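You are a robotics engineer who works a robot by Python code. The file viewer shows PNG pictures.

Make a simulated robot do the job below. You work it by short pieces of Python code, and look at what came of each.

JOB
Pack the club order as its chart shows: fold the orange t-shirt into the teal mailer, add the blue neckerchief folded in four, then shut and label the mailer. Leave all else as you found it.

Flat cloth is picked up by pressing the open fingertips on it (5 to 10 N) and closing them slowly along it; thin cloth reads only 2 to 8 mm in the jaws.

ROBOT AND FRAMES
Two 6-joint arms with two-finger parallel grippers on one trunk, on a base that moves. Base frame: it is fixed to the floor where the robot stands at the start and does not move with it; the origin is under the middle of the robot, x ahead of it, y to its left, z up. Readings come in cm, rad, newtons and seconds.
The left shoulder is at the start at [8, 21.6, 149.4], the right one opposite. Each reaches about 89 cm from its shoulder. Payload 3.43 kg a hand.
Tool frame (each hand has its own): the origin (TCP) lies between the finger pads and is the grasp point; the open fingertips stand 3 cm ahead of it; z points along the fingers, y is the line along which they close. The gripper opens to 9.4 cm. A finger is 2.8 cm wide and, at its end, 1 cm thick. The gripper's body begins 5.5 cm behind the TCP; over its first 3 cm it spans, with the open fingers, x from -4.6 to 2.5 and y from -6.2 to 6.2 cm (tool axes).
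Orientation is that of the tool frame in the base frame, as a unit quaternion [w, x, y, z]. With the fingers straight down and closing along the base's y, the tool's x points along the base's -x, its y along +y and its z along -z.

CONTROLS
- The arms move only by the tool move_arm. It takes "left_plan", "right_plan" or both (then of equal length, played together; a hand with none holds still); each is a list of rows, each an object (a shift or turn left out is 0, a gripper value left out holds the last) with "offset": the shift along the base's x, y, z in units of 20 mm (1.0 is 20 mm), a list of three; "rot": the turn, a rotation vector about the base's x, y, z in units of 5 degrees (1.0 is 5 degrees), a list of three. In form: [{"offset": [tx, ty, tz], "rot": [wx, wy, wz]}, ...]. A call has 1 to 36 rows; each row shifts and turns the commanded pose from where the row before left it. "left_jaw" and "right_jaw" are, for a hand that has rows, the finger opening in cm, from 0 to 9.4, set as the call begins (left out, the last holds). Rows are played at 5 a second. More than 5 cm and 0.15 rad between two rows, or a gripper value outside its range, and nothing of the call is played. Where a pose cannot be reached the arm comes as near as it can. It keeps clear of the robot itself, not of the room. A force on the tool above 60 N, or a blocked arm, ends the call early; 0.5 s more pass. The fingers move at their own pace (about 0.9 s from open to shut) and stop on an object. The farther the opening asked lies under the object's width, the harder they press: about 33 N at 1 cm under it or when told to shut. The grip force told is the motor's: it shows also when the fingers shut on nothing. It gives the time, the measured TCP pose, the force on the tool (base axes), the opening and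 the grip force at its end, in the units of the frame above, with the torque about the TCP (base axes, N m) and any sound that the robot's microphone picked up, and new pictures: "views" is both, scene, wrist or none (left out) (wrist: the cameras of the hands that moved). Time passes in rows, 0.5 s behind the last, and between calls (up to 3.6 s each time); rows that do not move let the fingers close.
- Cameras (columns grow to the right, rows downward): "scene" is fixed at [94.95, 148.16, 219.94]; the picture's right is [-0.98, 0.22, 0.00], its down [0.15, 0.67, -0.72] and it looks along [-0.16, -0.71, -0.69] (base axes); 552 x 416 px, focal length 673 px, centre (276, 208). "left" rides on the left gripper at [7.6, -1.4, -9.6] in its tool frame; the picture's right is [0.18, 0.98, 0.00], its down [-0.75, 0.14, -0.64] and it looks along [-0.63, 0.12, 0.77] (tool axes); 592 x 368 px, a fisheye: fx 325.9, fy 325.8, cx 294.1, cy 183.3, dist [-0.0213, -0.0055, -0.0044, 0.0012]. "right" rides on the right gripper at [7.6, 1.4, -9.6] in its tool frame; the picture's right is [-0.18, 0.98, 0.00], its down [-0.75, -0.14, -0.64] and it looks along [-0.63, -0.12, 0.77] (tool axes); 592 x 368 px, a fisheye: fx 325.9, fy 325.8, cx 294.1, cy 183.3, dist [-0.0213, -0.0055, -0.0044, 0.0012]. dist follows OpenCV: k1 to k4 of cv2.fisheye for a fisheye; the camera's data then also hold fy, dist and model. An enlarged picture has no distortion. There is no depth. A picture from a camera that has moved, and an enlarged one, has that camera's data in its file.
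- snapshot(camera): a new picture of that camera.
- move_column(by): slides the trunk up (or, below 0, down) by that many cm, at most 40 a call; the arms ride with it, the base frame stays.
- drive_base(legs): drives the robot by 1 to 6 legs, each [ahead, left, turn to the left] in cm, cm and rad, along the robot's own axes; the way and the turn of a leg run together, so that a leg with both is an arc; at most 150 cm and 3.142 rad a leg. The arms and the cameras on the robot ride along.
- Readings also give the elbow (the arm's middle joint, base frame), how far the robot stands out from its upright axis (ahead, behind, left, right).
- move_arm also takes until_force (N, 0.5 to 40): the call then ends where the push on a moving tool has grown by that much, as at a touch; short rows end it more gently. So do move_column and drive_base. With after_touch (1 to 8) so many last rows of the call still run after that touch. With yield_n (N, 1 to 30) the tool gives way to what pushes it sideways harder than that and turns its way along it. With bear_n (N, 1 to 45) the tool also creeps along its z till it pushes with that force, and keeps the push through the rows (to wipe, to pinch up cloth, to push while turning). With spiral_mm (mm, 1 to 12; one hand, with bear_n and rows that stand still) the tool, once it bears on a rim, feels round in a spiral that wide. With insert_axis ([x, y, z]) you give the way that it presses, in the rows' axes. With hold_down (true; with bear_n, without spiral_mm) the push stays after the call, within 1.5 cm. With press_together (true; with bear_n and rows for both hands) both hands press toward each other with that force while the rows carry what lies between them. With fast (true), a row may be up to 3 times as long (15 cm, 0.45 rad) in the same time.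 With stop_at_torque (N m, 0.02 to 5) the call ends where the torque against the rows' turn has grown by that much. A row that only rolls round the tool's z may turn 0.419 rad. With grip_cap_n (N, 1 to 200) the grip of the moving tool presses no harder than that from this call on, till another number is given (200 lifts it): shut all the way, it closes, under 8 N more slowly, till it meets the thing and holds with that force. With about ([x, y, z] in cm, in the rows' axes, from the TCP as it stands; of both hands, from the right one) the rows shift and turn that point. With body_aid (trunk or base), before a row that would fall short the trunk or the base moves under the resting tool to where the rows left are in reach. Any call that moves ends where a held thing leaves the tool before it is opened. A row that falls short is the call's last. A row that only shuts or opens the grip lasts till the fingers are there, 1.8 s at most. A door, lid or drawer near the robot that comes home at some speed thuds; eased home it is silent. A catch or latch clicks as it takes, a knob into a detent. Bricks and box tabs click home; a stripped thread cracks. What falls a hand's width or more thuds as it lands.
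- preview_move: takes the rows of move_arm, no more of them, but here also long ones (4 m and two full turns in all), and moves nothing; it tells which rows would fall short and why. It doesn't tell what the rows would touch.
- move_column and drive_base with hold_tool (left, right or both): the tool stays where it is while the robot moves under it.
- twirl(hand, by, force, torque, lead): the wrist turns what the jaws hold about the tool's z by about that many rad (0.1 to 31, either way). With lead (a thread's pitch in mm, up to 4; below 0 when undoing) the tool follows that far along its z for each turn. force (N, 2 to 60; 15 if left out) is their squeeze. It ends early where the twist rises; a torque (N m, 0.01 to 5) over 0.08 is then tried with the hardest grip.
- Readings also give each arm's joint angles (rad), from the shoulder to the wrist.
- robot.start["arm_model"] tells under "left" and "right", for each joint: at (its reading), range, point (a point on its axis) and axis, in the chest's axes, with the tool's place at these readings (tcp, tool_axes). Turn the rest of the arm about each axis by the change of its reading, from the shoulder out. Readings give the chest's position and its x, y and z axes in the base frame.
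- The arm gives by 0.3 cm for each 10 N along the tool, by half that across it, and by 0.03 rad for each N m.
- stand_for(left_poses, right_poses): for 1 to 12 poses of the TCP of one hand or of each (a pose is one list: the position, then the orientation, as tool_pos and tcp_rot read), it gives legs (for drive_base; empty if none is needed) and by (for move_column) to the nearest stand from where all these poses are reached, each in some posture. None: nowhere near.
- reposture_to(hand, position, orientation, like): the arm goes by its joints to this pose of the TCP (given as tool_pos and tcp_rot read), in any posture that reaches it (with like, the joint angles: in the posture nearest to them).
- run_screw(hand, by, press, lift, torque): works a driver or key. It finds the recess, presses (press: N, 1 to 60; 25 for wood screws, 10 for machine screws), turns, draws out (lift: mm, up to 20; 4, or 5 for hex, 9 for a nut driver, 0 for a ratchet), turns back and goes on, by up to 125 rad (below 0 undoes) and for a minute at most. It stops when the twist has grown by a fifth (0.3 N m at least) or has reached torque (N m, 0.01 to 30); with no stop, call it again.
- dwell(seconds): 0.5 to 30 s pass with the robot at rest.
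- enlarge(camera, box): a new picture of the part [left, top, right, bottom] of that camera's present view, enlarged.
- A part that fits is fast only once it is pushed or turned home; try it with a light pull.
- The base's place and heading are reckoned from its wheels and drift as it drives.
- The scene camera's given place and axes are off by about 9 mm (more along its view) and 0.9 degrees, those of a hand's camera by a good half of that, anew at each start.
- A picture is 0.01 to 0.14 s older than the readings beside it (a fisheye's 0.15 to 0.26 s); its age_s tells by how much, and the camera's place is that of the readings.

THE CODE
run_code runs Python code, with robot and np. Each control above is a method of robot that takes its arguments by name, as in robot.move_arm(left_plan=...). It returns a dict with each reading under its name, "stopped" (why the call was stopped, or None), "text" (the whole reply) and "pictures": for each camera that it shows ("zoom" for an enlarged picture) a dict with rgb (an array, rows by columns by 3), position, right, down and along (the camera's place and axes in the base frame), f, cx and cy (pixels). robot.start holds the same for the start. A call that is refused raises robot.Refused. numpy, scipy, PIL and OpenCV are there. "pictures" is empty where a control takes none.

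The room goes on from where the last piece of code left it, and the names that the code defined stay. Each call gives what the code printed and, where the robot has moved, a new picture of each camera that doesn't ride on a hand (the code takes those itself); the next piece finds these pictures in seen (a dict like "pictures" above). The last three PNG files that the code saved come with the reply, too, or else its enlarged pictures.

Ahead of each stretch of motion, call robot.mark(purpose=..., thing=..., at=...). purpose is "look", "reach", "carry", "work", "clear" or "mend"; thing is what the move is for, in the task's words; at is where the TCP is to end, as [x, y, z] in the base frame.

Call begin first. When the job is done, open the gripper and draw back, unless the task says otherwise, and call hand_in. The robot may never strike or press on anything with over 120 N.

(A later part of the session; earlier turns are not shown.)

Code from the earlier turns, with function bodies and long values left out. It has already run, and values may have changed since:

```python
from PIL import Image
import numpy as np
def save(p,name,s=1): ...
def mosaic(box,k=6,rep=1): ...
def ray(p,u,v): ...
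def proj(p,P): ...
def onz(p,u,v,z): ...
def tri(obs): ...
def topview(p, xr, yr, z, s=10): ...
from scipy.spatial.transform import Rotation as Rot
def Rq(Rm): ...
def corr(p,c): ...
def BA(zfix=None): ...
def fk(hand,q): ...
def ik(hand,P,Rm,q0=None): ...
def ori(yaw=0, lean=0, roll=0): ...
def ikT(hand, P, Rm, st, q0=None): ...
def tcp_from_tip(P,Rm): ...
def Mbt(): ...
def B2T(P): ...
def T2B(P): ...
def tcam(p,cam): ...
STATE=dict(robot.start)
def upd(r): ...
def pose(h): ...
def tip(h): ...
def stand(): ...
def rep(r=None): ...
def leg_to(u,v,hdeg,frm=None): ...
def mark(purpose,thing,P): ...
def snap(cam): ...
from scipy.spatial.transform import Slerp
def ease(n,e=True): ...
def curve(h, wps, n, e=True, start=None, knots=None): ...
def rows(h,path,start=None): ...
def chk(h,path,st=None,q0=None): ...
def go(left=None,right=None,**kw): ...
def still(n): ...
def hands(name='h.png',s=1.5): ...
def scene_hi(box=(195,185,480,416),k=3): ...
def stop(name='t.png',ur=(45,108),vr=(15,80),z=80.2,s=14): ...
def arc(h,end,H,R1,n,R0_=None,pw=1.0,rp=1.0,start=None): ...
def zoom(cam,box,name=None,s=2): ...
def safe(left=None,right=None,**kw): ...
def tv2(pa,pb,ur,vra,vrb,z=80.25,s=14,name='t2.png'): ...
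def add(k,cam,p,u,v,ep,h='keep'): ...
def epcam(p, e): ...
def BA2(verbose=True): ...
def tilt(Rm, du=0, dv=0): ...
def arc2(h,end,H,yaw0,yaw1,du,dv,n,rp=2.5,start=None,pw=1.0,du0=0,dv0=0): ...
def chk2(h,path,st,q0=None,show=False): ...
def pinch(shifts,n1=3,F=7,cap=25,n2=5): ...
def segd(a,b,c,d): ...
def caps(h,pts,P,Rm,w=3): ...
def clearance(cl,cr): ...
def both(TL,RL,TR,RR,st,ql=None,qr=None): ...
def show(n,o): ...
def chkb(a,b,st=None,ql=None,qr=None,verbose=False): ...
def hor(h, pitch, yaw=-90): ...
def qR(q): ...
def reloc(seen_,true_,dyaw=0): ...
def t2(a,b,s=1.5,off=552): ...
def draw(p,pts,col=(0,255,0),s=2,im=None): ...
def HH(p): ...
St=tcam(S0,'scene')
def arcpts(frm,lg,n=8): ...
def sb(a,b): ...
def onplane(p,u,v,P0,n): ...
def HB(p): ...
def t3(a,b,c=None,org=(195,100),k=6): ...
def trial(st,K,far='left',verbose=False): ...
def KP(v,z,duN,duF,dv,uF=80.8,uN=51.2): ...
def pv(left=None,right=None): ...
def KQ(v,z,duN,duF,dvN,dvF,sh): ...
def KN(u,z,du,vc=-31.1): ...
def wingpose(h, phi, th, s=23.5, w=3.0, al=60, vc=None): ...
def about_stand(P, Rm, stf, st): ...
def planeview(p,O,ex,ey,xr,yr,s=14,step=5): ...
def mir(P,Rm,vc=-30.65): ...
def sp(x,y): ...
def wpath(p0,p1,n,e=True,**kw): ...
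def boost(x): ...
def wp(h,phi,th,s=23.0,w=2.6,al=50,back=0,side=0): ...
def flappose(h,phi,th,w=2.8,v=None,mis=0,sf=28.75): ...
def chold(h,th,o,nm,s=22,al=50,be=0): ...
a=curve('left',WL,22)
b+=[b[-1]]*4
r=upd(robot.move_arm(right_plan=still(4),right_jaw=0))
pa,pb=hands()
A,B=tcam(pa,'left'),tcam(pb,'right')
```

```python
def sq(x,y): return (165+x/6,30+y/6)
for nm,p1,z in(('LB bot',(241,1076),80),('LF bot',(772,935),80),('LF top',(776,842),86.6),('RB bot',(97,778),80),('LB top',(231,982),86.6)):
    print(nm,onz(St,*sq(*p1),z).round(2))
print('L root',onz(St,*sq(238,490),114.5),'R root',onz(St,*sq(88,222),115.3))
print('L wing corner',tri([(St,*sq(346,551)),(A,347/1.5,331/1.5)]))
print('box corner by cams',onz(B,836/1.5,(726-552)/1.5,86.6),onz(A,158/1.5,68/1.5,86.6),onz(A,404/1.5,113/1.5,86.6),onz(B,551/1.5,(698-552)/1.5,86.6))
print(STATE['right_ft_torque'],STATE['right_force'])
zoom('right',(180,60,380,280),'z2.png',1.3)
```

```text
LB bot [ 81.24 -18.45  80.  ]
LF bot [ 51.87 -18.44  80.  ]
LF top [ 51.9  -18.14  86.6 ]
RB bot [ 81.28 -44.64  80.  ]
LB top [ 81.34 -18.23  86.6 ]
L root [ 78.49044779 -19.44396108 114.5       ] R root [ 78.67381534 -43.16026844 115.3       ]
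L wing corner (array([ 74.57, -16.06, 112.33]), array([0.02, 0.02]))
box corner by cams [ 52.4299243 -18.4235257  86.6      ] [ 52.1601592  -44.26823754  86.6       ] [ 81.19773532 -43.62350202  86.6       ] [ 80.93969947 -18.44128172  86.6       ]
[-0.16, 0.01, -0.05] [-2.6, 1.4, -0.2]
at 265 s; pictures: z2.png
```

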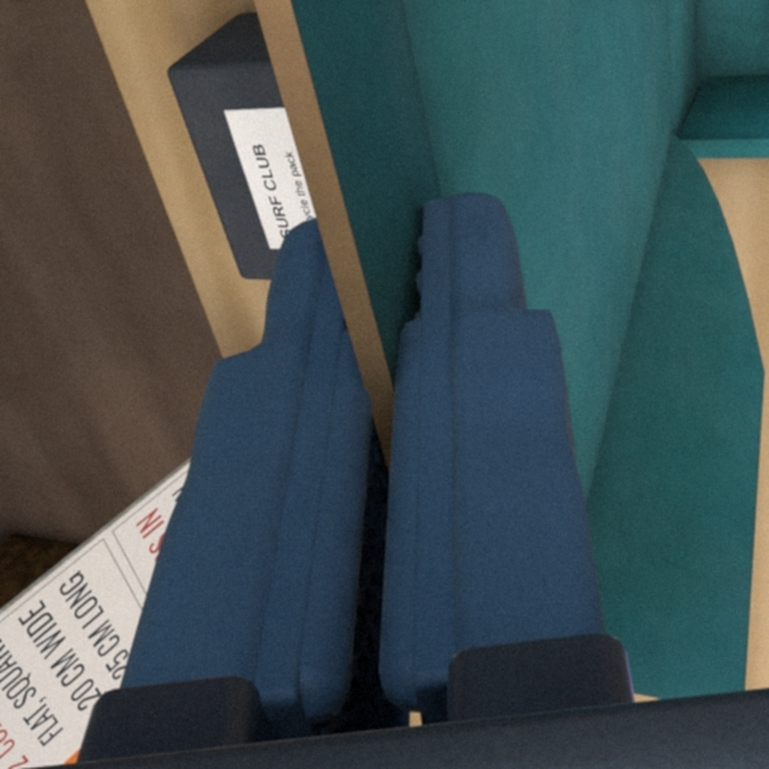

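```python
def backpose(uc,vc,z,g=4.3,b=35,al=8,ov=2.0,dy=0):
    br=np.radians(b);h=np.array([np.sin(br),-np.cos(br),0]);y=np.array([np.cos(br),np.sin(br),0])
    return np.array([uc,vc,z])+ov*h+(dy-g/2+0.2)*y,ori(-90+b,90-al)
WL=[backpose(80.4,-19.35,100.5,ov=-7,dy=0.7,al=15),backpose(80.4,-19.35,98.8,ov=-2,dy=0.7),backpose(80.4,-19.35,98.6,ov=2,dy=0.5)]
for w in WL:print(w[0].round(1))
a=curve('left',WL,15);o=chk('left',a);print(np.round(o[-1][0],2))
bb=[(tip('right'),pose('right')[1])]*15;o=chkb(a,bb);print(pv(a)[:200])
q=o['qr'];L=backpose(79.3,-19.35,98.6)
for ph,th,w,mis in[(40,0,2.3,0),(80,0,2.3,0),(100,0,2.3,0),(120,0,2.3,0),(128,0,2.3,0),(133,0,2.3,0)]:
    T,Rm=flappose('right',ph,th,w,mis=mis);oo=both(*L,T,Rm,stand(),o['ql'],q);q=oo['qr'];show((ph,th),oo)
```

```text
[ 75.4 -14.3 100.5]
[ 78.2 -18.4  98.8]
[ 80.4 -21.8  98.6]
left n 15 maxerr 0.00 minmargin 0.16 min elbow z 113 maxstep 2.0 cm 0.105 rad
[ 0.16  0.46  0.    0.78  1.58 -1.1  -1.87]
errL 0.00 errR 0.00 mL 0.16 mR 0.12 clear 17.2 fing fing elbz 113
every row is in reach
(40, 0) L e0.0 m0.85 [ 0.16  0.4   0.89  1.56 -1.1  -1.82] R e0.0 m0.37 [-0.47  0.55  1.73 -0.3  -1.63 -1.21] clear 16.6 fing fing
(80, 0) L e0.0 m0.85 [ 0.16  0.4   0.89  1.56 -1.1  -1.82] R e0.0 m0.79 [-0.57  0.18  1.77 -0.85 -0.79 -0.78] clear 14.8 fing fing
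(100, 0) L e0.0 m0.85 [ 0.16  0.4   0.89  1.56 -1.1  -1.82] R e0.0 m1.03 [-0.57  0.15  1.53 -1.72 -0.57  0.07] clear 12.8 body body
(120, 0) L e0.0 m0.85 [ 0.16  0.4   0.89  1.56 -1.1  -1.82] R e0.0 m0.33 [-0.53  0.27  1.1  -2.53 -0.89  0.87] clear 9.3 fing body
(128, 0) L e0.0 m0.85 [ 0.16  0.4   0.89  1.56 -1.1  -1.82] R e0.0 m0.16 [-0.51  0.38  0.83 -2.7  -1.13  1.04] clear 8.0 fing body
(133, 0) L e0.0 m0.85 [ 0.16  0.4   0.89  1.56 -1.1  -1.82] R e0.0 m0.09 [-0.5   0.5   0.57 -2.77 -1.33  1.12] clear 7.2 fing body
at 265 s; pictures: scene
```

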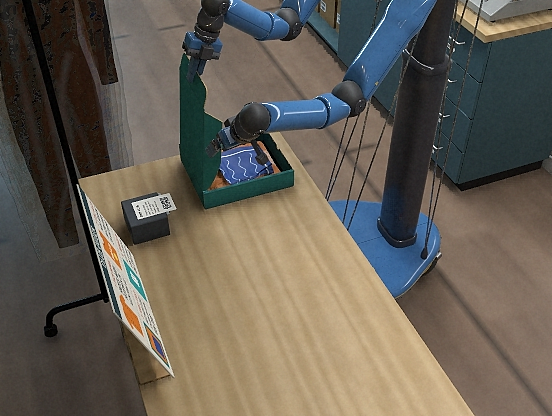

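```python
mark('reach','lid of the teal mailer',(78.7,-19.4,99))
r=safe(a,None,left_jaw=4.3,grip_cap_n=200)
pa,pb=hands();A,B=tcam(pa,'left'),tcam(pb,'right')
Image.fromarray(mosaic([165,30,335,220],6,1)).save('bx.png')
```

```text
stopped: None | t 268.7 | sound []
left tip [ 80.36 -21.84  98.55] z [ 0.57 -0.81 -0.14] y [ 0.82  0.57 -0.  ] F [-1.8  1.1 -1.9] w 4.32 gf 0.0
right tip [ 78.37 -31.46 117.41] z [ 0.35 -0.   -0.94] y [-0.94 -0.   -0.35] F [-0.7  0.5 -0.5] w 0.7 gf 23.8
stand [ 11.41 -32.28   0.17 146.38]
at 269 s; pictures: scene, h.png, bx.png
```

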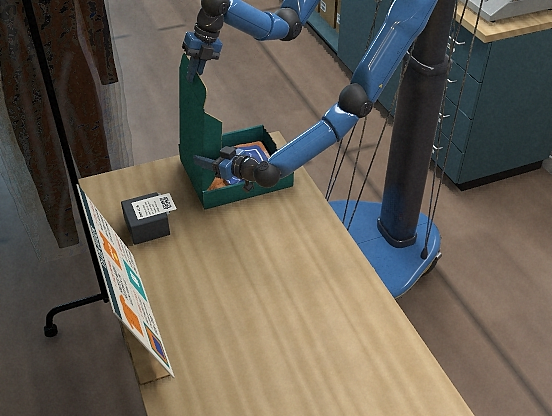

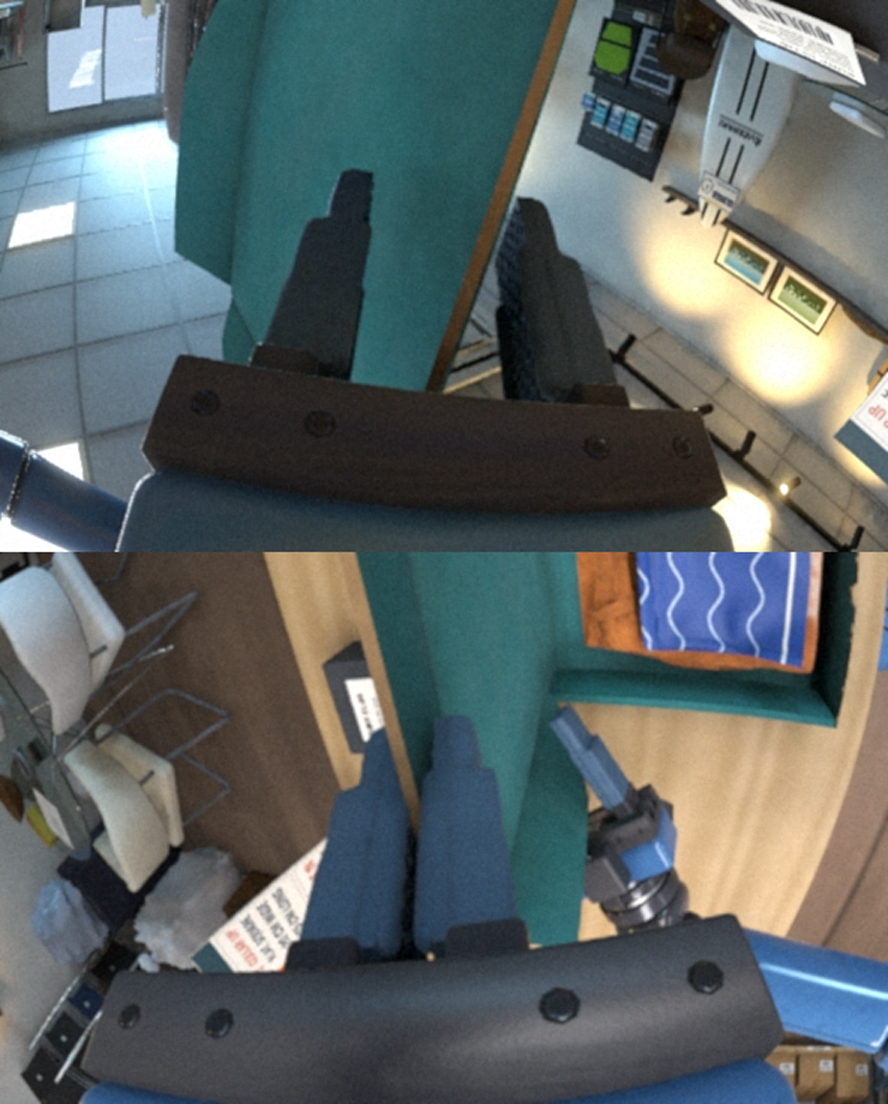

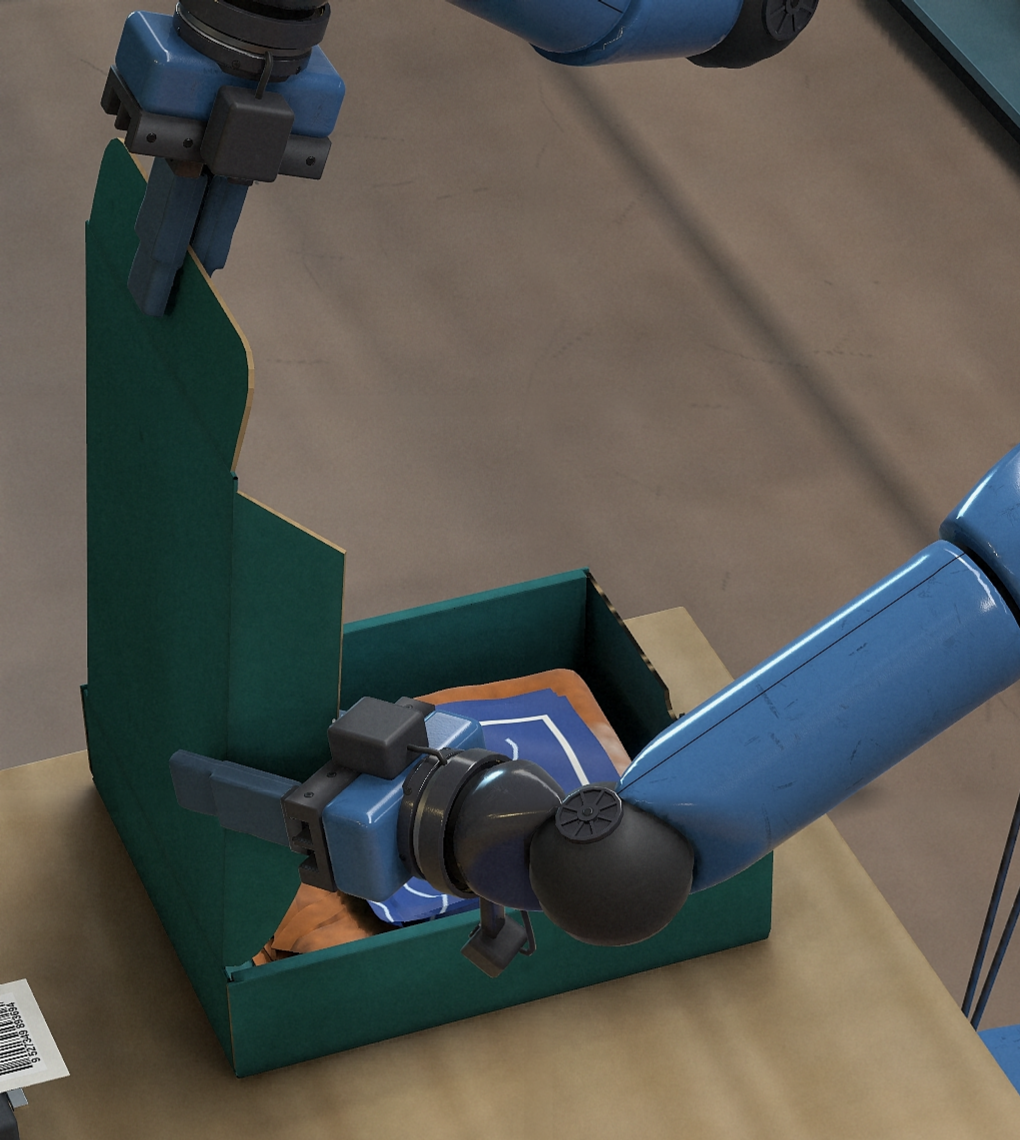

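```python
T0,R0f=tip('right'),pose('right')[1];C0=np.array([78.75,T0[1],115.27])
def flap2(dphi,C):
    Ry=Rot.from_euler('y',-dphi,degrees=True).as_matrix()
    return np.array([C[0],T0[1],C[1]])+Ry@(T0-C0),Ry@R0f
n=9;t=ease(n,True)
b=[flap2(50*x,(78.75+0.35*x,115.27+0.05*x)) for x in t]
L0=(tip('left'),pose('left')[1]);L1=backpose(79.4,-19.35,98.6)
a=[(L0[0]+(L1[0]-L0[0])*min(1,0.15+x*1.2),L1[1]) for x in t]
chkb(a,b);chk('right',b)
mark('work','front flap of the teal mailer',(75,-31.5,112))
r=safe(a,b);print(STATE['right_ft_torque'],STATE['left_ft_torque'])
pa,pb=hands();A,B=tcam(pa,'left'),tcam(pb,'right')
Image.fromarray(mosaic([165,30,335,220],6,1)).save('bx.png')
```

```text
errL 0.00 errR 0.00 mL 0.77 mR 0.15 clear 15.5 fing fing elbz 112
right n 9 maxerr 0.00 minmargin 0.15 min elbow z 112 maxstep 0.6 cm 0.128 rad
stopped: None | t 270.7 | sound []
left tip [ 78.95 -22.05  98.63] z [ 0.57 -0.81 -0.14] y [ 0.82  0.57 -0.  ] F [ 0.5  1.1 -2.6] w 4.35 gf 0.8
right tip [ 77.16 -31.51 116.5 ] z [ 0.95 -0.   -0.32] y [-0.32 -0.   -0.95] F [-3.2 -1.7 -0.4] w 0.7 gf 24.0
stand [ 11.4  -32.28   0.17 146.38]
[-0.07, 0.25, 0.29] [-0.53, 0.0, 0.3]
at 271 s; pictures: scene, h.png, bx.png
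```

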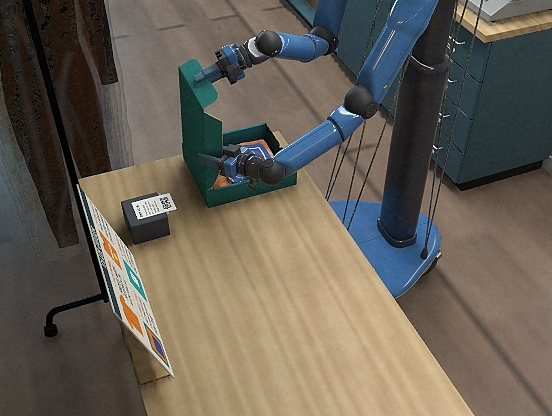

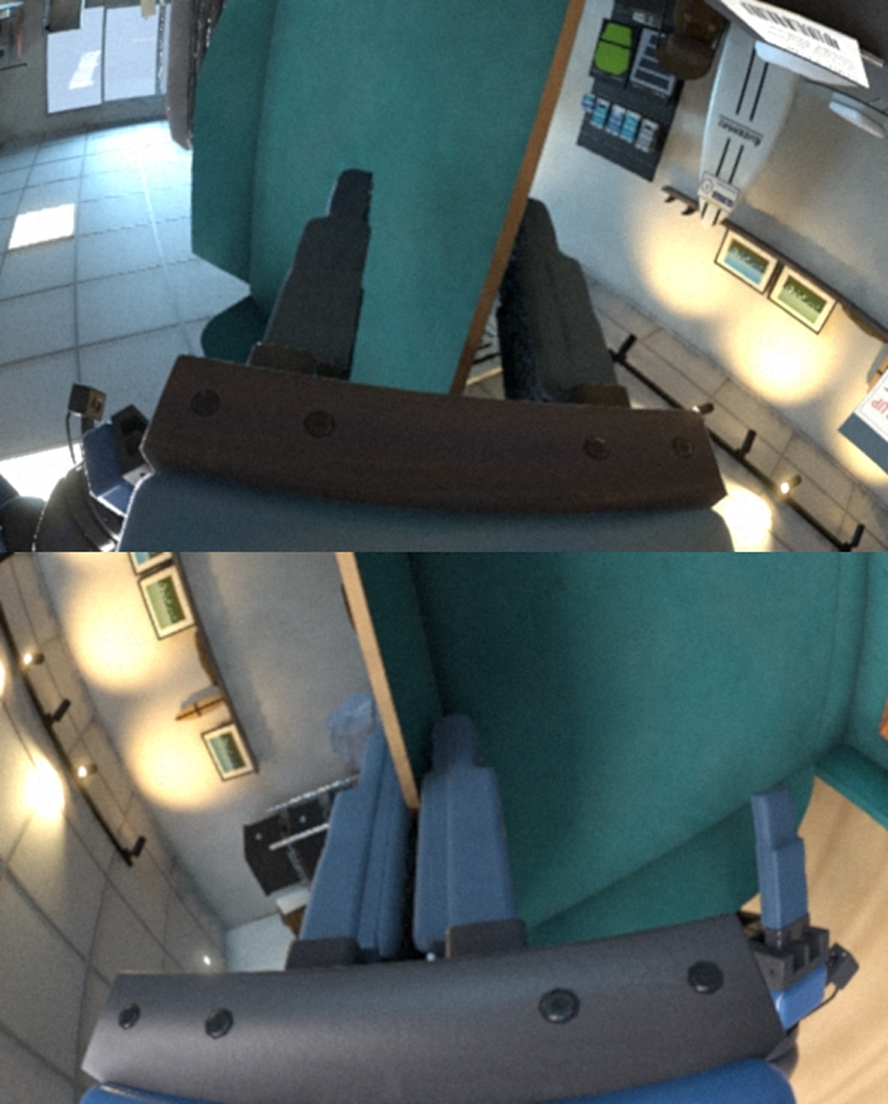

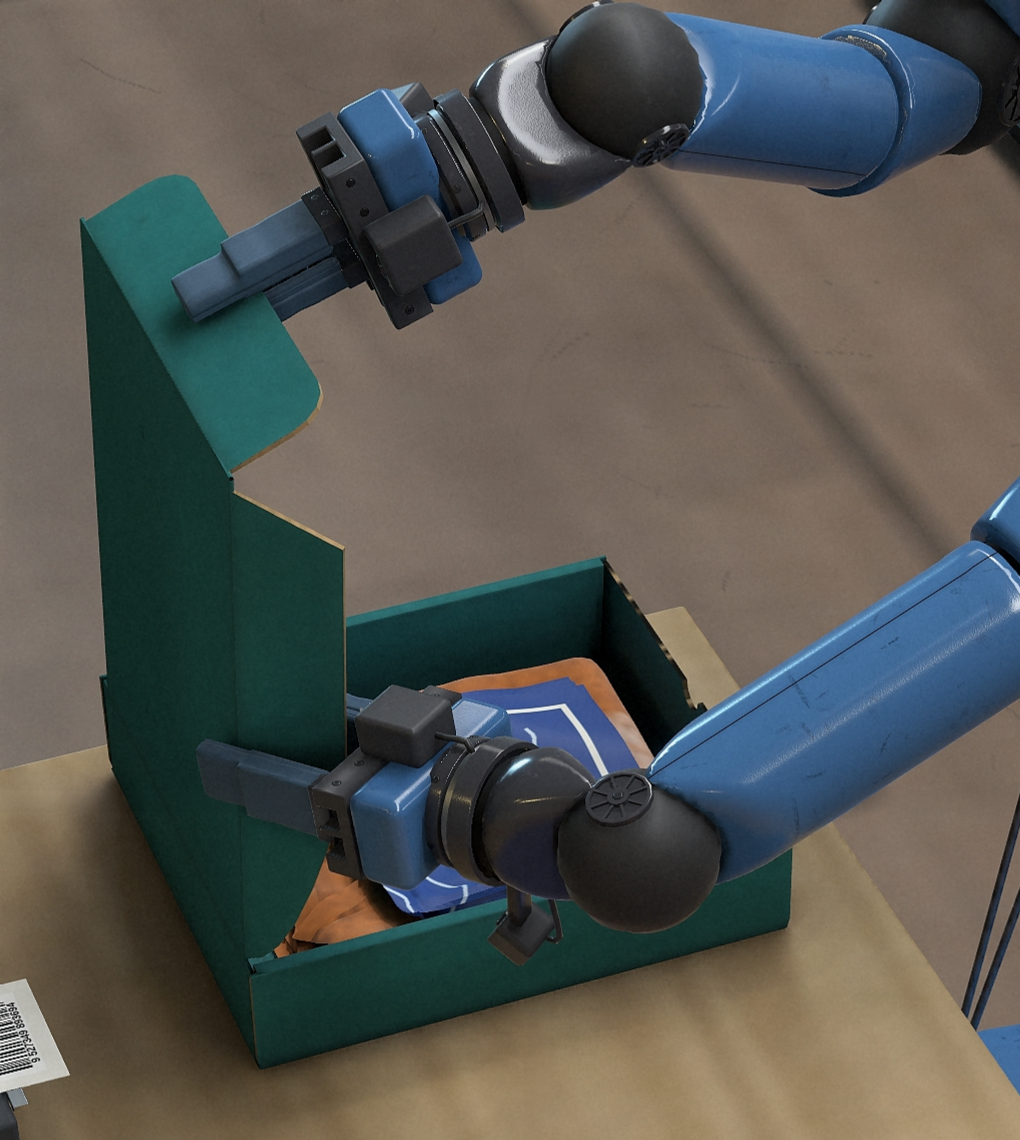

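```python
n=12;t=ease(n,True)
b=[flap2(50+61*x,(79.1+0.2*x,115.32)) for x in t]
chk('right',b)
r=safe(None,b);print(STATE['right_ft_torque'],STATE['left_ft_torque'])
pa,pb=hands();A,B=tcam(pa,'left'),tcam(pb,'right')
Image.fromarray(mosaic([165,30,335,220],6,1)).save('bx.png')
```

```text
right n 12 maxerr 0.00 minmargin 0.11 min elbow z 111 maxstep 0.6 cm 0.117 rad
stopped: None | t 273.5 | sound []
left tip [ 78.98 -22.05  98.7 ] z [ 0.57 -0.81 -0.14] y [0.82 0.57 0.  ] F [ 0.2  1.2 -1. ] w 4.35 gf 1.1
right tip [ 77.52 -31.42 114.13] z [0.75 0.   0.66] y [ 0.66  0.   -0.75] F [-5.9 -3.  -0.7] w 0.67 gf 23.0
stand [ 11.4  -32.28   0.17 146.38]
[-0.26, 0.05, 0.3] [-0.59, -0.06, 0.27]
at 274 s; pictures: scene, h.png, bx.png
```

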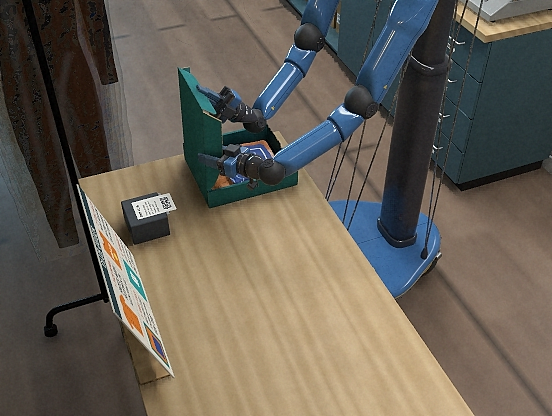

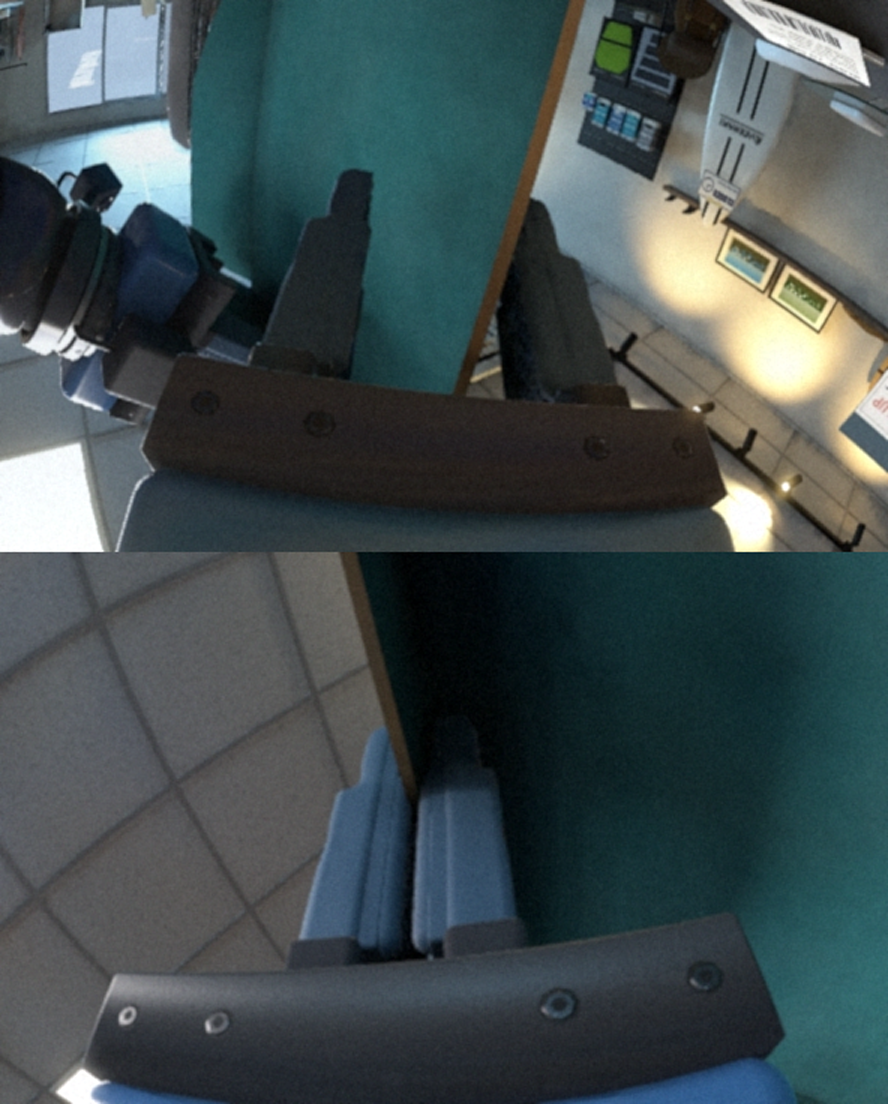

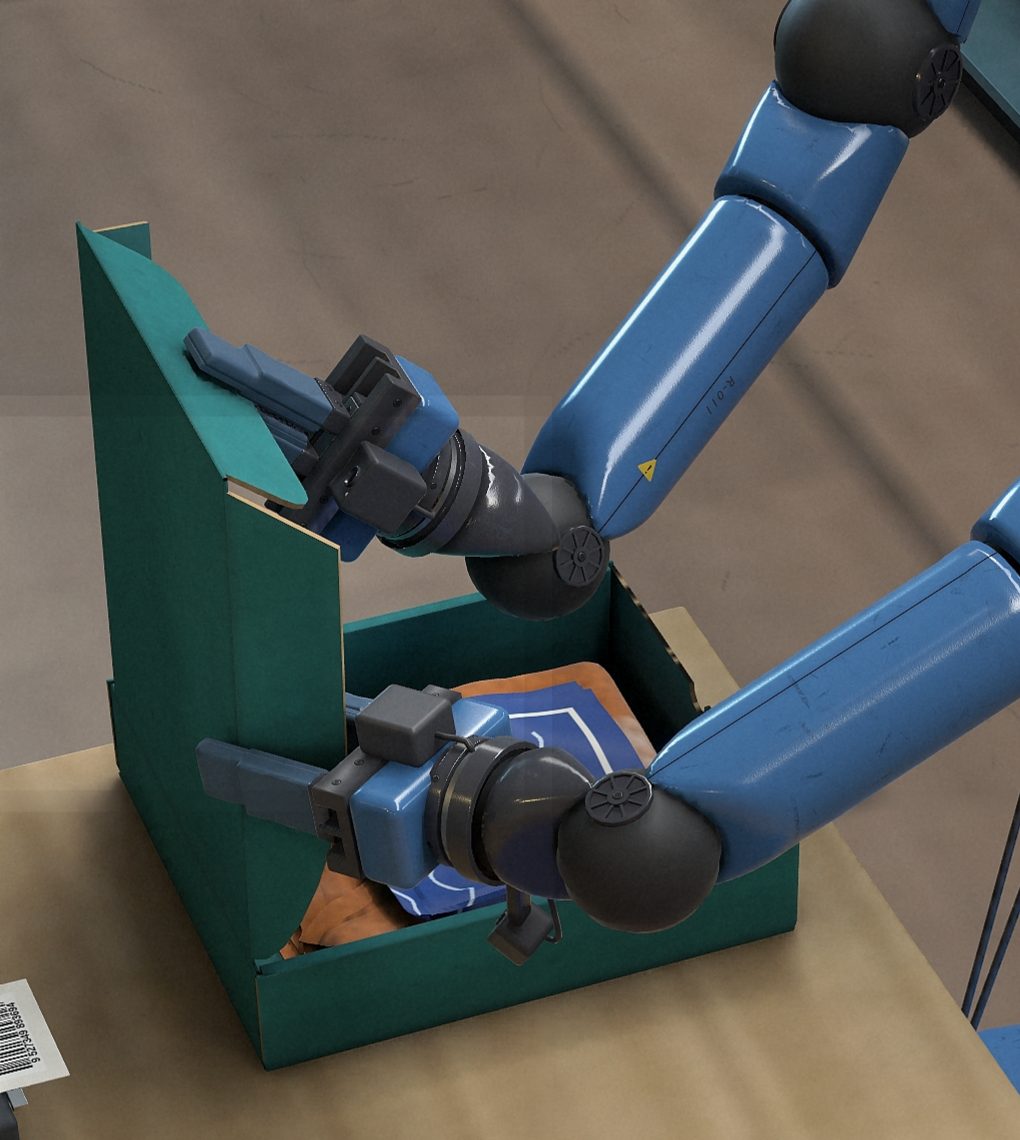

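```python
n=8;t=ease(n,True)
b=[flap2(111-43*x,(79.3-0.2*x,115.32)) for x in t]
r=safe(None,b)
T,Rm=b[-1]
b=curve('right',[(T-1.0*Rm[:,2]+[0,0,0.8],Rm)],4)
mark('clear','front flap of the teal mailer',(66,-38,115))
r=safe(None,b,right_jaw=6.5,grip_cap_n=200)
pa,pb=hands();A,B=tcam(pa,'left'),tcam(pb,'right')
Image.fromarray(mosaic([165,30,335,220],6,1)).save('bx.png')
```

```text
stopped: None | t 275.6 | sound []
left tip [ 78.95 -22.05  98.67] z [ 0.57 -0.81 -0.14] y [ 0.82  0.57 -0.  ] F [-0.9  0.5 -1.3] w 4.34 gf 0.2
right tip [ 77.   -31.44 115.8 ] z [ 1.   -0.01 -0.02] y [-0.02 -0.   -1.  ] F [-1.5 -2.4 -2.2] w 0.67 gf 23.3
stand [ 11.41 -32.28   0.17 146.38]
stopped: None | t 276.9 | sound []
left tip [ 78.92 -22.07  98.69] z [ 0.57 -0.81 -0.14] y [ 0.82  0.57 -0.  ] F [-1.4 -0.4 -1.3] w 4.32 gf 0.1
right tip [ 75.87 -31.51 116.63] z [ 1.   -0.   -0.02] y [-0.02 -0.   -1.  ] F [-1.7  0.5 -0.9] w 6.53 gf 0.1
stand [ 11.4  -32.28   0.17 146.38]
at 277 s; pictures: scene, h.png, bx.png
```

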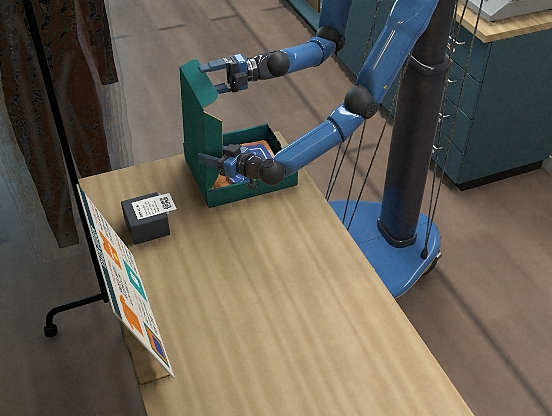

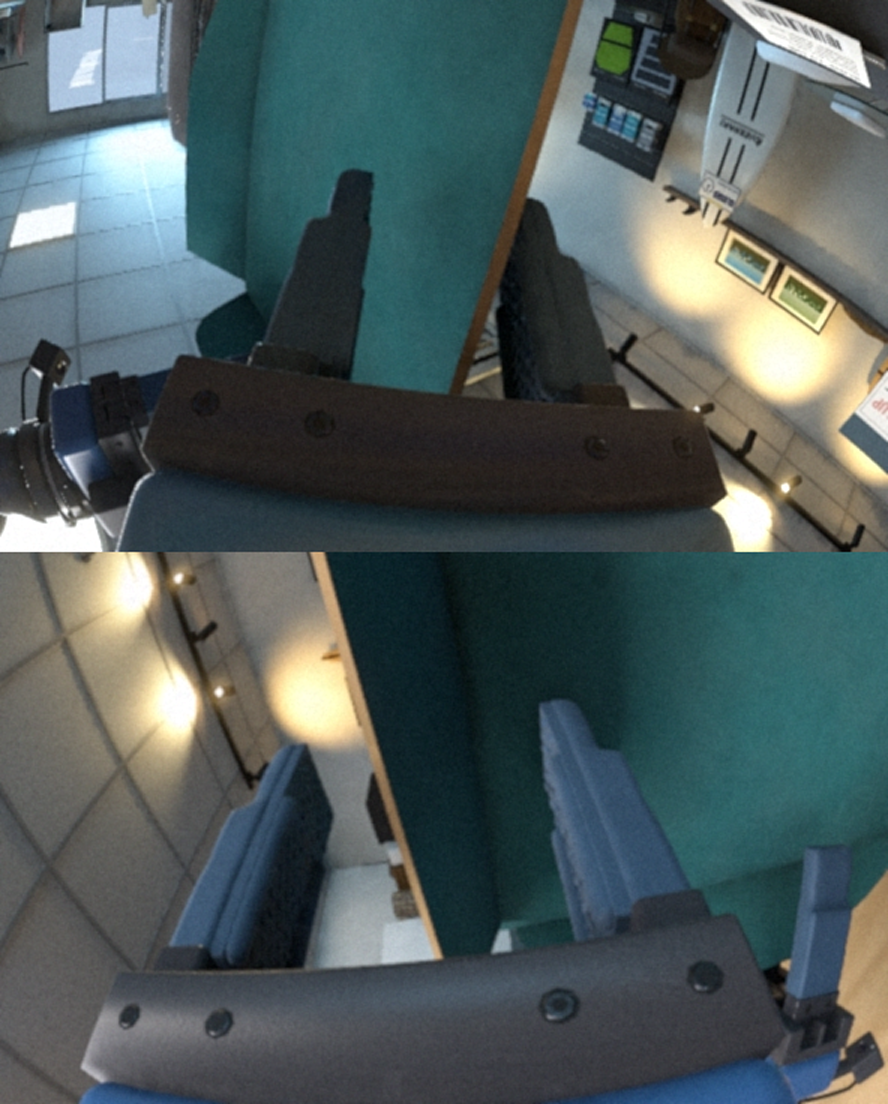

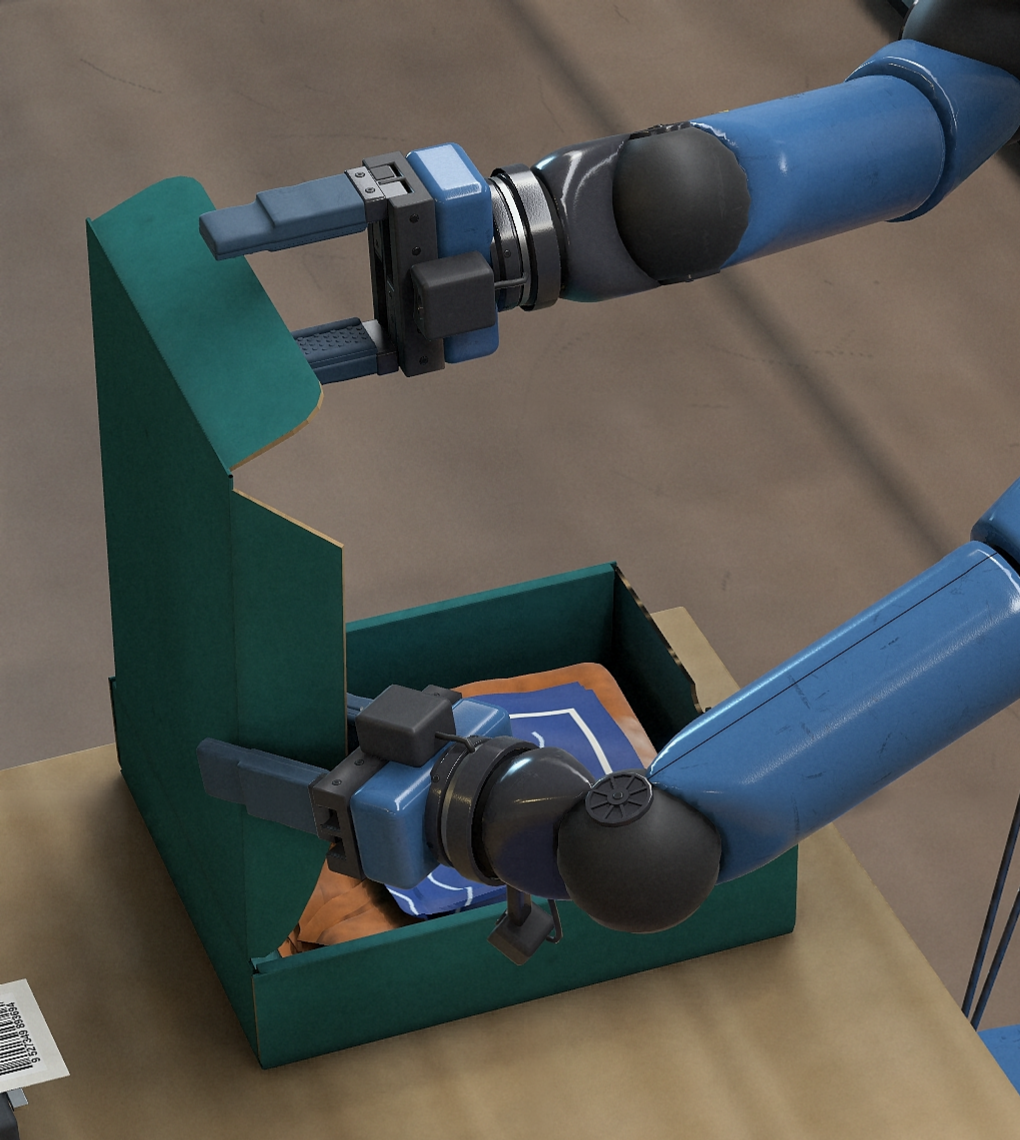

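```python
for nm,p1,z in(('LB bot',(264,1068),80),('LF bot',(793,931),80),('RF top',(615,563),86.6),('RB bot',(122,771),80),('LB top',(253,973),86.6)):
    print(nm,onz(St,*sq(*p1),z).round(2))
print('L root',onz(St,*sq(234,489),114.5),'L crease top',onz(St,*sq(229,475),115.35),'R crease top',onz(St,*sq(87,219),115.35))
print('L wing corner',onz(St,*sq(342,546),112.7))
for p in((325,552),(375,780),(437,950)):print('flap edge',onplane(B,p[0]/1.5,(p[1]-552)/1.5,np.array([73.9,0,0]),np.array([1.,0,0])).round(2))
print('R wing corner',onz(A,188/1.5,250/1.5,112.7),'root',onz(A,245/1.5,279/1.5,114.5))
```

```text
LB bot [ 79.97 -18.59  80.  ]
LF bot [ 50.71 -18.32  80.  ]
RF top [ 50.61 -44.19  86.6 ]
RB bot [ 79.82 -44.73  80.  ]
LB top [ 80.12 -18.47  86.6 ]
L root [ 78.63513038 -19.58806862 114.5       ] L crease top [ 78.82649231 -19.52755844 115.35      ] R crease top [ 78.66001368 -43.3692024  115.35      ]
L wing corner [ 74.78131912 -15.97488817 112.7       ]
flap edge [ 73.9  -38.08 117.44]
flap edge [ 73.9  -32.47 117.78]
flap edge [ 73.9  -25.36 117.56]
R wing corner [ 74.29844836 -46.67787087 112.7       ] root [ 78.39615657 -43.5716655  114.5       ]
at 277 s; pictures: none, as the robot has not moved
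```

```python
UH=79.85;VC=-31.47
G=4.2
def cs(h,th,o,s=23.5,be=0,al=50,nb=-0.5):
    # o: how far outside the crease the front fingertip's leading corner stands; nb: back finger's tip off the lid's mid plane
    br=np.radians(be);lead=0.95
    nm=nb+G/2*np.cos(br)
    return chold(h,th,o+lead*np.cos(br)-G/2*np.sin(br),nm,s=s,al=al,be=be)
seq=[(2.3,6,23.5,0),(2.3,3.5,23.5,0),(2.3,-0.5,23.5,12),(20,-0.5,22.7,16),(45,-0.5,22.7,22),(72,-0.5,22.7,28)]
ql=STATE['left_joint angles'];qr=STATE['right_joint angles']
L0=(tip('left'),pose('left')[1]);R0_r=(tip('right'),pose('right')[1])
WL=[backpose(79.4,-19.35,99.5,ov=-5.5,dy=0.6,al=12),((76,-11.5,105.5),ori(-76,55)),cs('left',2.3,6)]
WR=[((71.5,-33,116.7),R0_r[1]),((69.5,-44,115),hor('right',25,25)),((73,-51.5,112),ori(72,42)),cs('right',2.3,6)]
a=curve('left',WL,22);b=curve('right',WR,22)
o=chkb(a,b);chk('left',a);chk('right',b);ql,qr=o['ql'],o['qr'];print(pv(a,b)[:300])
for T,Rm in b[4::2]:
    f=[T+sy*3.1*Rm[:,1]+sx*1.4*Rm[:,0] for sy in(-1,1) for sx in(-1,1)];print([tuple(float(x) for x in p.round(1)) for p in f])
for th,oo,s,be in seq:
    o=both(*cs('left',th,oo,s,be),*cs('right',th,oo,s,be),stand(),ql,qr);ql,qr=o['ql'],o['qr'];show((th,oo,be),o);print('   ',cs('left',th,oo,s,be)[0].round(2),cs('left',th,oo,s,be)[1][:,2].round(2))
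```

```text
errL 0.00 errR 0.00 mL 0.10 mR 0.08 clear 16.0 fing fing elbz 110
left n 22 maxerr 0.00 minmargin 0.10 min elbow z 113 maxstep 1.3 cm 0.075 rad
right n 22 maxerr 0.00 minmargin 0.08 min elbow z 110 maxstep 2.3 cm 0.183 rad
every row is in reach
[(70.9, -33.6, 119.6), (71.2, -36.4, 119.7), (70.2, -33.7, 113.5), (70.5, -36.5, 113.5)]
[(70.3, -37.1, 119.0), (70.9, -39.9, 119.1), (68.9, -37.6, 113.0), (69.5, -40.3, 113.1)]
[(70.1, -41.0, 118.1), (71.1, -43.6, 118.2), (68.0, -41.9, 112.4), (69.0, -44.5, 112.4)]
[(70.9, -44.3, 117.4), (71.9, -46.9, 116.9), (67.4, -44.7, 112.2), (68.4, -47.3, 111.8)]
[(72.5, -47.7, 116.3), (73.1, -50.2, 115.1), (67.6, -47.1, 112.5), (68.2, -49.6, 111.3)]
[(74.4, -50.3, 114.8), (74.4, -52.5, 113.1), (68.7, -48.9, 112.8), (68.7, -51.1, 111.2)]
[(76.1, -51.4, 113.1), (75.5, -53.4, 111.2), (70.2, -49.5, 112.9), (69.6, -51.6, 111.1)]
[(77.9, -50.7, 112.1), (77.6, -52.8, 110.3), (71.8, -49.7, 112.0), (71.5, -51.8, 110.1)]
[(79.8, -49.7, 111.3), (79.7, -51.8, 109.5), (73.6, -49.4, 111.1), (73.5, -51.6, 109.3)]
(2.3, 6, 0) L e0.0 m0.10 [ 0.22  0.75  1.12  0.74 -1.91 -1.57] R e0.0 m0.10 [ 0.2   0.73  1.15  0.74 -1.9  -1.54] clear 31.1 upper upper
    [ 77.31 -12.57 110.02] [ 0.03 -0.64 -0.77]
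(2.3, 3.5, 0) L e0.0 m0.11 [ 0.18  0.73  1.15  0.74 -1.89 -1.53] R e0.0 m0.12 [ 0.16  0.72  1.18  0.74 -1.89 -1.5 ] clear 29.1 fing fing
    [ 77.31 -15.07 110.02] [ 0.03 -0.64 -0.77]
(2.3, -0.5, 12) L e0.0 m0.09 [ 0.09  0.82  0.99  0.71 -1.92 -1.68] R e0.0 m0.10 [ 0.08  0.81  1.    0.72 -1.91 -1.65] clear 20.2 fing fing
    [ 77.35 -19.53 110.02] [-0.1  -0.63 -0.77]
(20, -0.5, 16) L e0.0 m0.12 [ 0.11  0.45  1.56  0.72 -1.89 -1.81] R e0.0 m0.13 [ 0.08  0.44  1.58  0.71 -1.87 -1.78] clear 19.8 fing fing
    [ 70.66 -19.69 107.41] [ 0.1  -0.62 -0.78]
(45, -0.5, 22) L e0.0 m0.44 [ 0.13  0.01  1.93  0.7  -1.56 -2.22] R e0.0 m0.47 [ 0.1   0.    1.94  0.68 -1.54 -2.19] clear 19.3 fing fing
    [ 62.78 -19.93 101.63] [ 0.37 -0.6  -0.71]
(72, -0.5, 28) L e0.0 m0.02 [ 0.16 -0.31  1.8   0.94 -0.96 -2.98] R e0.0 m0.06 [ 0.1  -0.32  1.81  0.92 -0.91 -2.94] clear 18.7 fing fing
    [ 57.84 -20.17  92.33] [ 0.64 -0.57 -0.52]
at 277 s; pictures: scene
```

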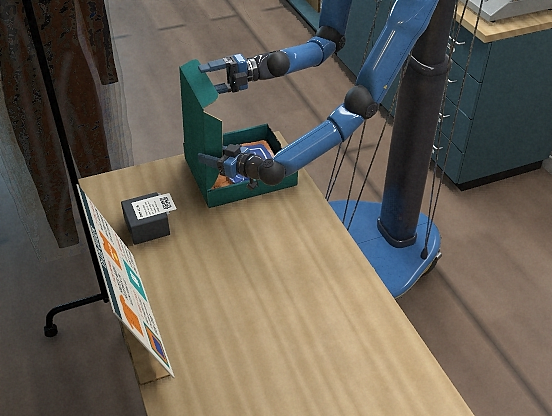

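```python
o0=chkb(a,b)
for al,be in((50,28),(50,20),(50,10),(60,28),(60,20),(70,28),(70,20),(40,20)):
    ql,qr=o0['ql'],o0['qr']
    for f in(0.3,0.6,0.8,1):
        k=dict(s=22.7,be=12+(be-12)*f,al=50+(al-50)*f)
        o=both(*cs('left',74*f,-0.5,**k),*cs('right',74*f,-0.5,**k),stand(),ql,qr);ql,qr=o['ql'],o['qr']
    show((al,be),o)
```

```text
errL 0.00 errR 0.00 mL 0.10 mR 0.08 clear 16.0 fing fing elbz 110
(50, 28) L e0.6 m0.00 [ 0.14 -0.32  1.79  0.95 -0.91 -3.  ] R e0.2 m0.00 [ 0.1  -0.33  1.78  0.96 -0.86 -3.  ] clear 18.7 fing fing
(50, 20) L e1.2 m0.00 [ 0.18 -0.32  1.74  1.07 -0.92 -3.  ] R e0.9 m0.00 [ 0.13 -0.33  1.74  1.08 -0.86 -3.  ] clear 19.5 fing fing
(50, 10) L e1.9 m0.00 [ 0.23 -0.31  1.68  1.22 -0.93 -3.  ] R e1.6 m0.00 [ 0.18 -0.32  1.68  1.24 -0.87 -3.  ] clear 20.3 fing fing
(60, 28) L e0.1 m0.00 [ 0.04 -0.39  1.79  0.95 -0.62 -3.  ] R e0.0 m0.07 [-0.03 -0.39  1.79  0.91 -0.56 -2.93] clear 18.3 fing fing
(60, 20) L e0.7 m0.00 [ 0.07 -0.39  1.76  1.08 -0.62 -3.  ] R e0.3 m0.00 [ 0.01 -0.39  1.75  1.1  -0.55 -3.  ] clear 19.1 fing fing
(70, 28) L e0.0 m0.25 [-0.13 -0.43  1.78  0.74 -0.28 -2.75] R e0.0 m0.52 [-0.21 -0.43  1.78  0.5  -0.23 -2.48] clear 17.9 fing fing
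(70, 20) L e0.0 m0.03 [-0.09 -0.43  1.74  1.09 -0.28 -2.97] R e0.0 m0.22 [-0.17 -0.43  1.74  0.92 -0.21 -2.78] clear 18.6 fing fing
(40, 20) L e1.6 m0.00 [ 0.26 -0.22  1.68  1.07 -1.17 -3.  ] R e1.3 m0.00 [ 0.21 -0.24  1.69  1.08 -1.12 -3.  ] clear 19.8 fing fing
at 277 s; pictures: none, as the robot has not moved
```

```python
def cs(h,th,o,s=23.5,be=0,al=50,gap=0.35):
    br=np.radians(be);lead=1.25*np.sin(np.radians(al))
    nm=-gap-0.15-lead*np.sin(br)+G/2*np.cos(br)
    return chold(h,th,o+lead*np.cos(br)-G/2*np.sin(br),nm,s=s,al=al,be=be)
for al,be in((50,38),(55,38),(55,45)):
    ql,qr=o0['ql'],o0['qr']
    for f in(0.3,0.6,0.8,1):
        k=dict(s=22.7,be=12+(be-12)*f,al=50+(al-50)*f)
        o=both(*cs('left',73*f,-0.5,**k),*cs('right',73*f,-0.5,**k),stand(),ql,qr);ql,qr=o['ql'],o['qr']
    show((al,be),o)
WL=[backpose(79.4,-19.35,99.5,ov=-5.5,dy=0.6,al=12),((76,-11.5,105.5),ori(-76,55)),cs('left',2.3,5.5)]
WR=[((71.5,-33,116.7),R0_r[1]),((69.5,-44,115),hor('right',25,25)),((73,-51.5,112),ori(72,42)),cs('right',2.3,5.5)]
a=curve('left',WL,22);b=curve('right',WR,22,knots=[0.13,0.42,0.8,1])
chkb(a,b);chk('right',b)
mark('reach','wings of the teal mailer',(77.3,-13,112))
r=safe(a,b,left_jaw=G,right_jaw=G)
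pa,pb=hands();A,B=tcam(pa,'left'),tcam(pb,'right')
Image.fromarray(mosaic([165,30,335,220],6,1)).save('bx.png')
```

```text
(50, 38) L e0.0 m0.07 [ 0.08 -0.31  1.87  0.75 -0.96 -2.93] R e0.0 m0.13 [ 0.02 -0.31  1.88  0.71 -0.91 -2.87] clear 17.7 fing fing
(55, 38) L e0.0 m0.11 [ 0.03 -0.35  1.89  0.71 -0.82 -2.89] R e0.0 m0.19 [-0.03 -0.35  1.89  0.66 -0.77 -2.81] clear 17.7 fing fing
(55, 45) L e0.0 m0.18 [-0.03 -0.34  1.93  0.55 -0.84 -2.82] R e0.0 m0.26 [-0.09 -0.34  1.93  0.49 -0.81 -2.74] clear 17.0 fing fing
errL 0.00 errR 0.00 mL 0.10 mR 0.08 clear 15.9 body body elbz 110
right n 22 maxerr 0.00 minmargin 0.08 min elbow z 110 maxstep 2.8 cm 0.202 rad
Traceback (most recent call last):
  File "code130", line 16, in <module>
    r=safe(a,b,left_jaw=G,right_jaw=G)
  File "code23", line 9, in safe
    return go(left,right,**kw)
  File "code14", line 37, in go
    r=upd(robot.move_arm(**kw));rep(r);return r
          ~~~~~~~~~~~~~~^^^^^^
Refused: row 11 steps farther than a row can; nothing moved
at 277 s; pictures: scene
```

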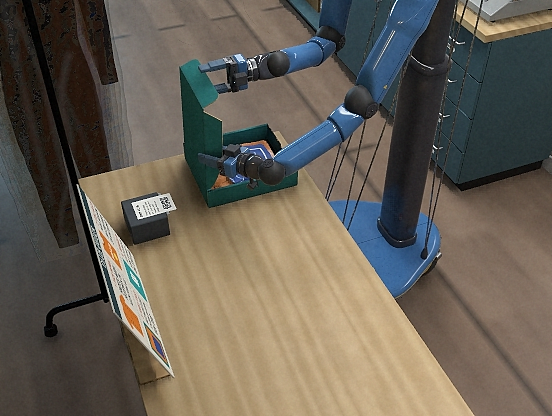

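```python
def curve2(h,pts,Rend,n,e=True,knots=None,r0=0.0,r1=1.0,start=None):
    P0,Rs=(tip(h),pose(h)[1]) if start is None else start
    c=curve(h,[(p,Rs) for p in pts],n,e=e,knots=knots,start=(P0,Rs))
    t=np.clip((np.clip(ease(n,e),0,1)-r0)/(r1-r0),0,1)
    rr=Slerp([0,1],Rot.from_matrix([Rs,Rend]))(t).as_matrix()
    return [(x[0],R_) for x,R_ in zip(c,rr)]
E=cs('right',2.3,5.5)
b=curve2('right',[(71.3,-33,116.6),(69.3,-44,115),(72.5,-51.3,112),E[0]],E[1],22,r0=0.05)
chkb(a,b);o=chk('right',b)
for T,Rm in b[4::2]:
    f=[T+sy*3.1*Rm[:,1]+sx*1.4*Rm[:,0] for sy in(-1,1) for sx in(-1,1)];print([tuple(float(x) for x in p.round(1)) for p in f])
print(pv(a,b)[:200])
```

```text
errL 0.00 errR 0.00 mL 0.10 mR 0.09 clear 15.8 body body elbz 110
right n 22 maxerr 0.00 minmargin 0.09 min elbow z 110 maxstep 2.3 cm 0.104 rad
[(71.8, -31.8, 119.7), (71.9, -34.6, 119.5), (70.6, -31.5, 113.7), (70.7, -34.3, 113.5)]
[(71.3, -34.2, 119.5), (71.6, -37.0, 119.1), (69.1, -33.6, 113.7), (69.4, -36.4, 113.3)]
[(71.1, -38.0, 118.9), (71.4, -40.7, 118.2), (67.9, -37.2, 113.6), (68.3, -39.9, 113.0)]
[(71.2, -42.1, 117.9), (71.6, -44.7, 117.1), (67.1, -41.2, 113.4), (67.5, -43.8, 112.5)]
[(71.9, -45.8, 116.7), (72.4, -48.3, 115.6), (67.0, -45.0, 113.0), (67.4, -47.5, 111.9)]
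[(73.7, -49.3, 115.1), (74.0, -51.7, 113.7), (68.1, -48.6, 112.3), (68.5, -51.0, 111.0)]
[(75.6, -50.4, 113.5), (75.9, -52.7, 112.0), (69.7, -49.9, 111.7), (69.9, -52.2, 110.2)]
[(77.8, -50.0, 112.3), (77.9, -52.2, 110.6), (71.6, -49.7, 111.3), (71.8, -52.0, 109.6)]
[(79.7, -49.2, 111.3), (79.8, -51.4, 109.6), (73.5, -49.1, 110.9), (73.6, -51.3, 109.1)]
every row is in reach
at 277 s; pictures: scene
```

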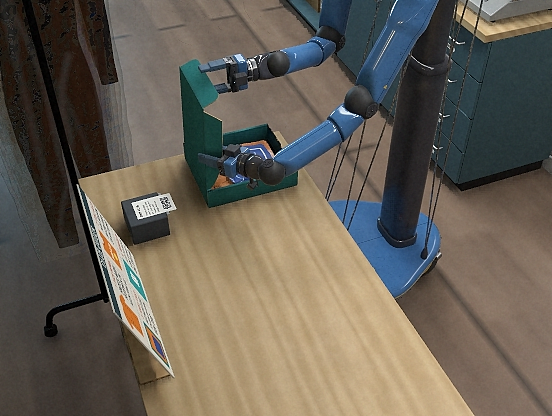

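```python
r=safe(a,b,left_jaw=G,right_jaw=G)
pa,pb=hands();A,B=tcam(pa,'left'),tcam(pb,'right')
Image.fromarray(mosaic([165,30,335,220],6,1)).save('bx.png')
```

```text
stopped: None | t 281.9 | sound []
left tip [ 77.34 -13.16 110.02] z [ 0.03 -0.64 -0.76] y [1.   0.   0.04] F [-1.8 -1.  -1.8] w 4.32 gf 0.1
right tip [ 77.37 -49.88 110.08] z [ 0.03  0.64 -0.76] y [-1.   -0.   -0.04] F [-1.3  0.2  0. ] w 4.22 gf 0.1
stand [ 11.41 -32.28   0.17 146.38]
at 282 s; pictures: scene, h.png, bx.png
```

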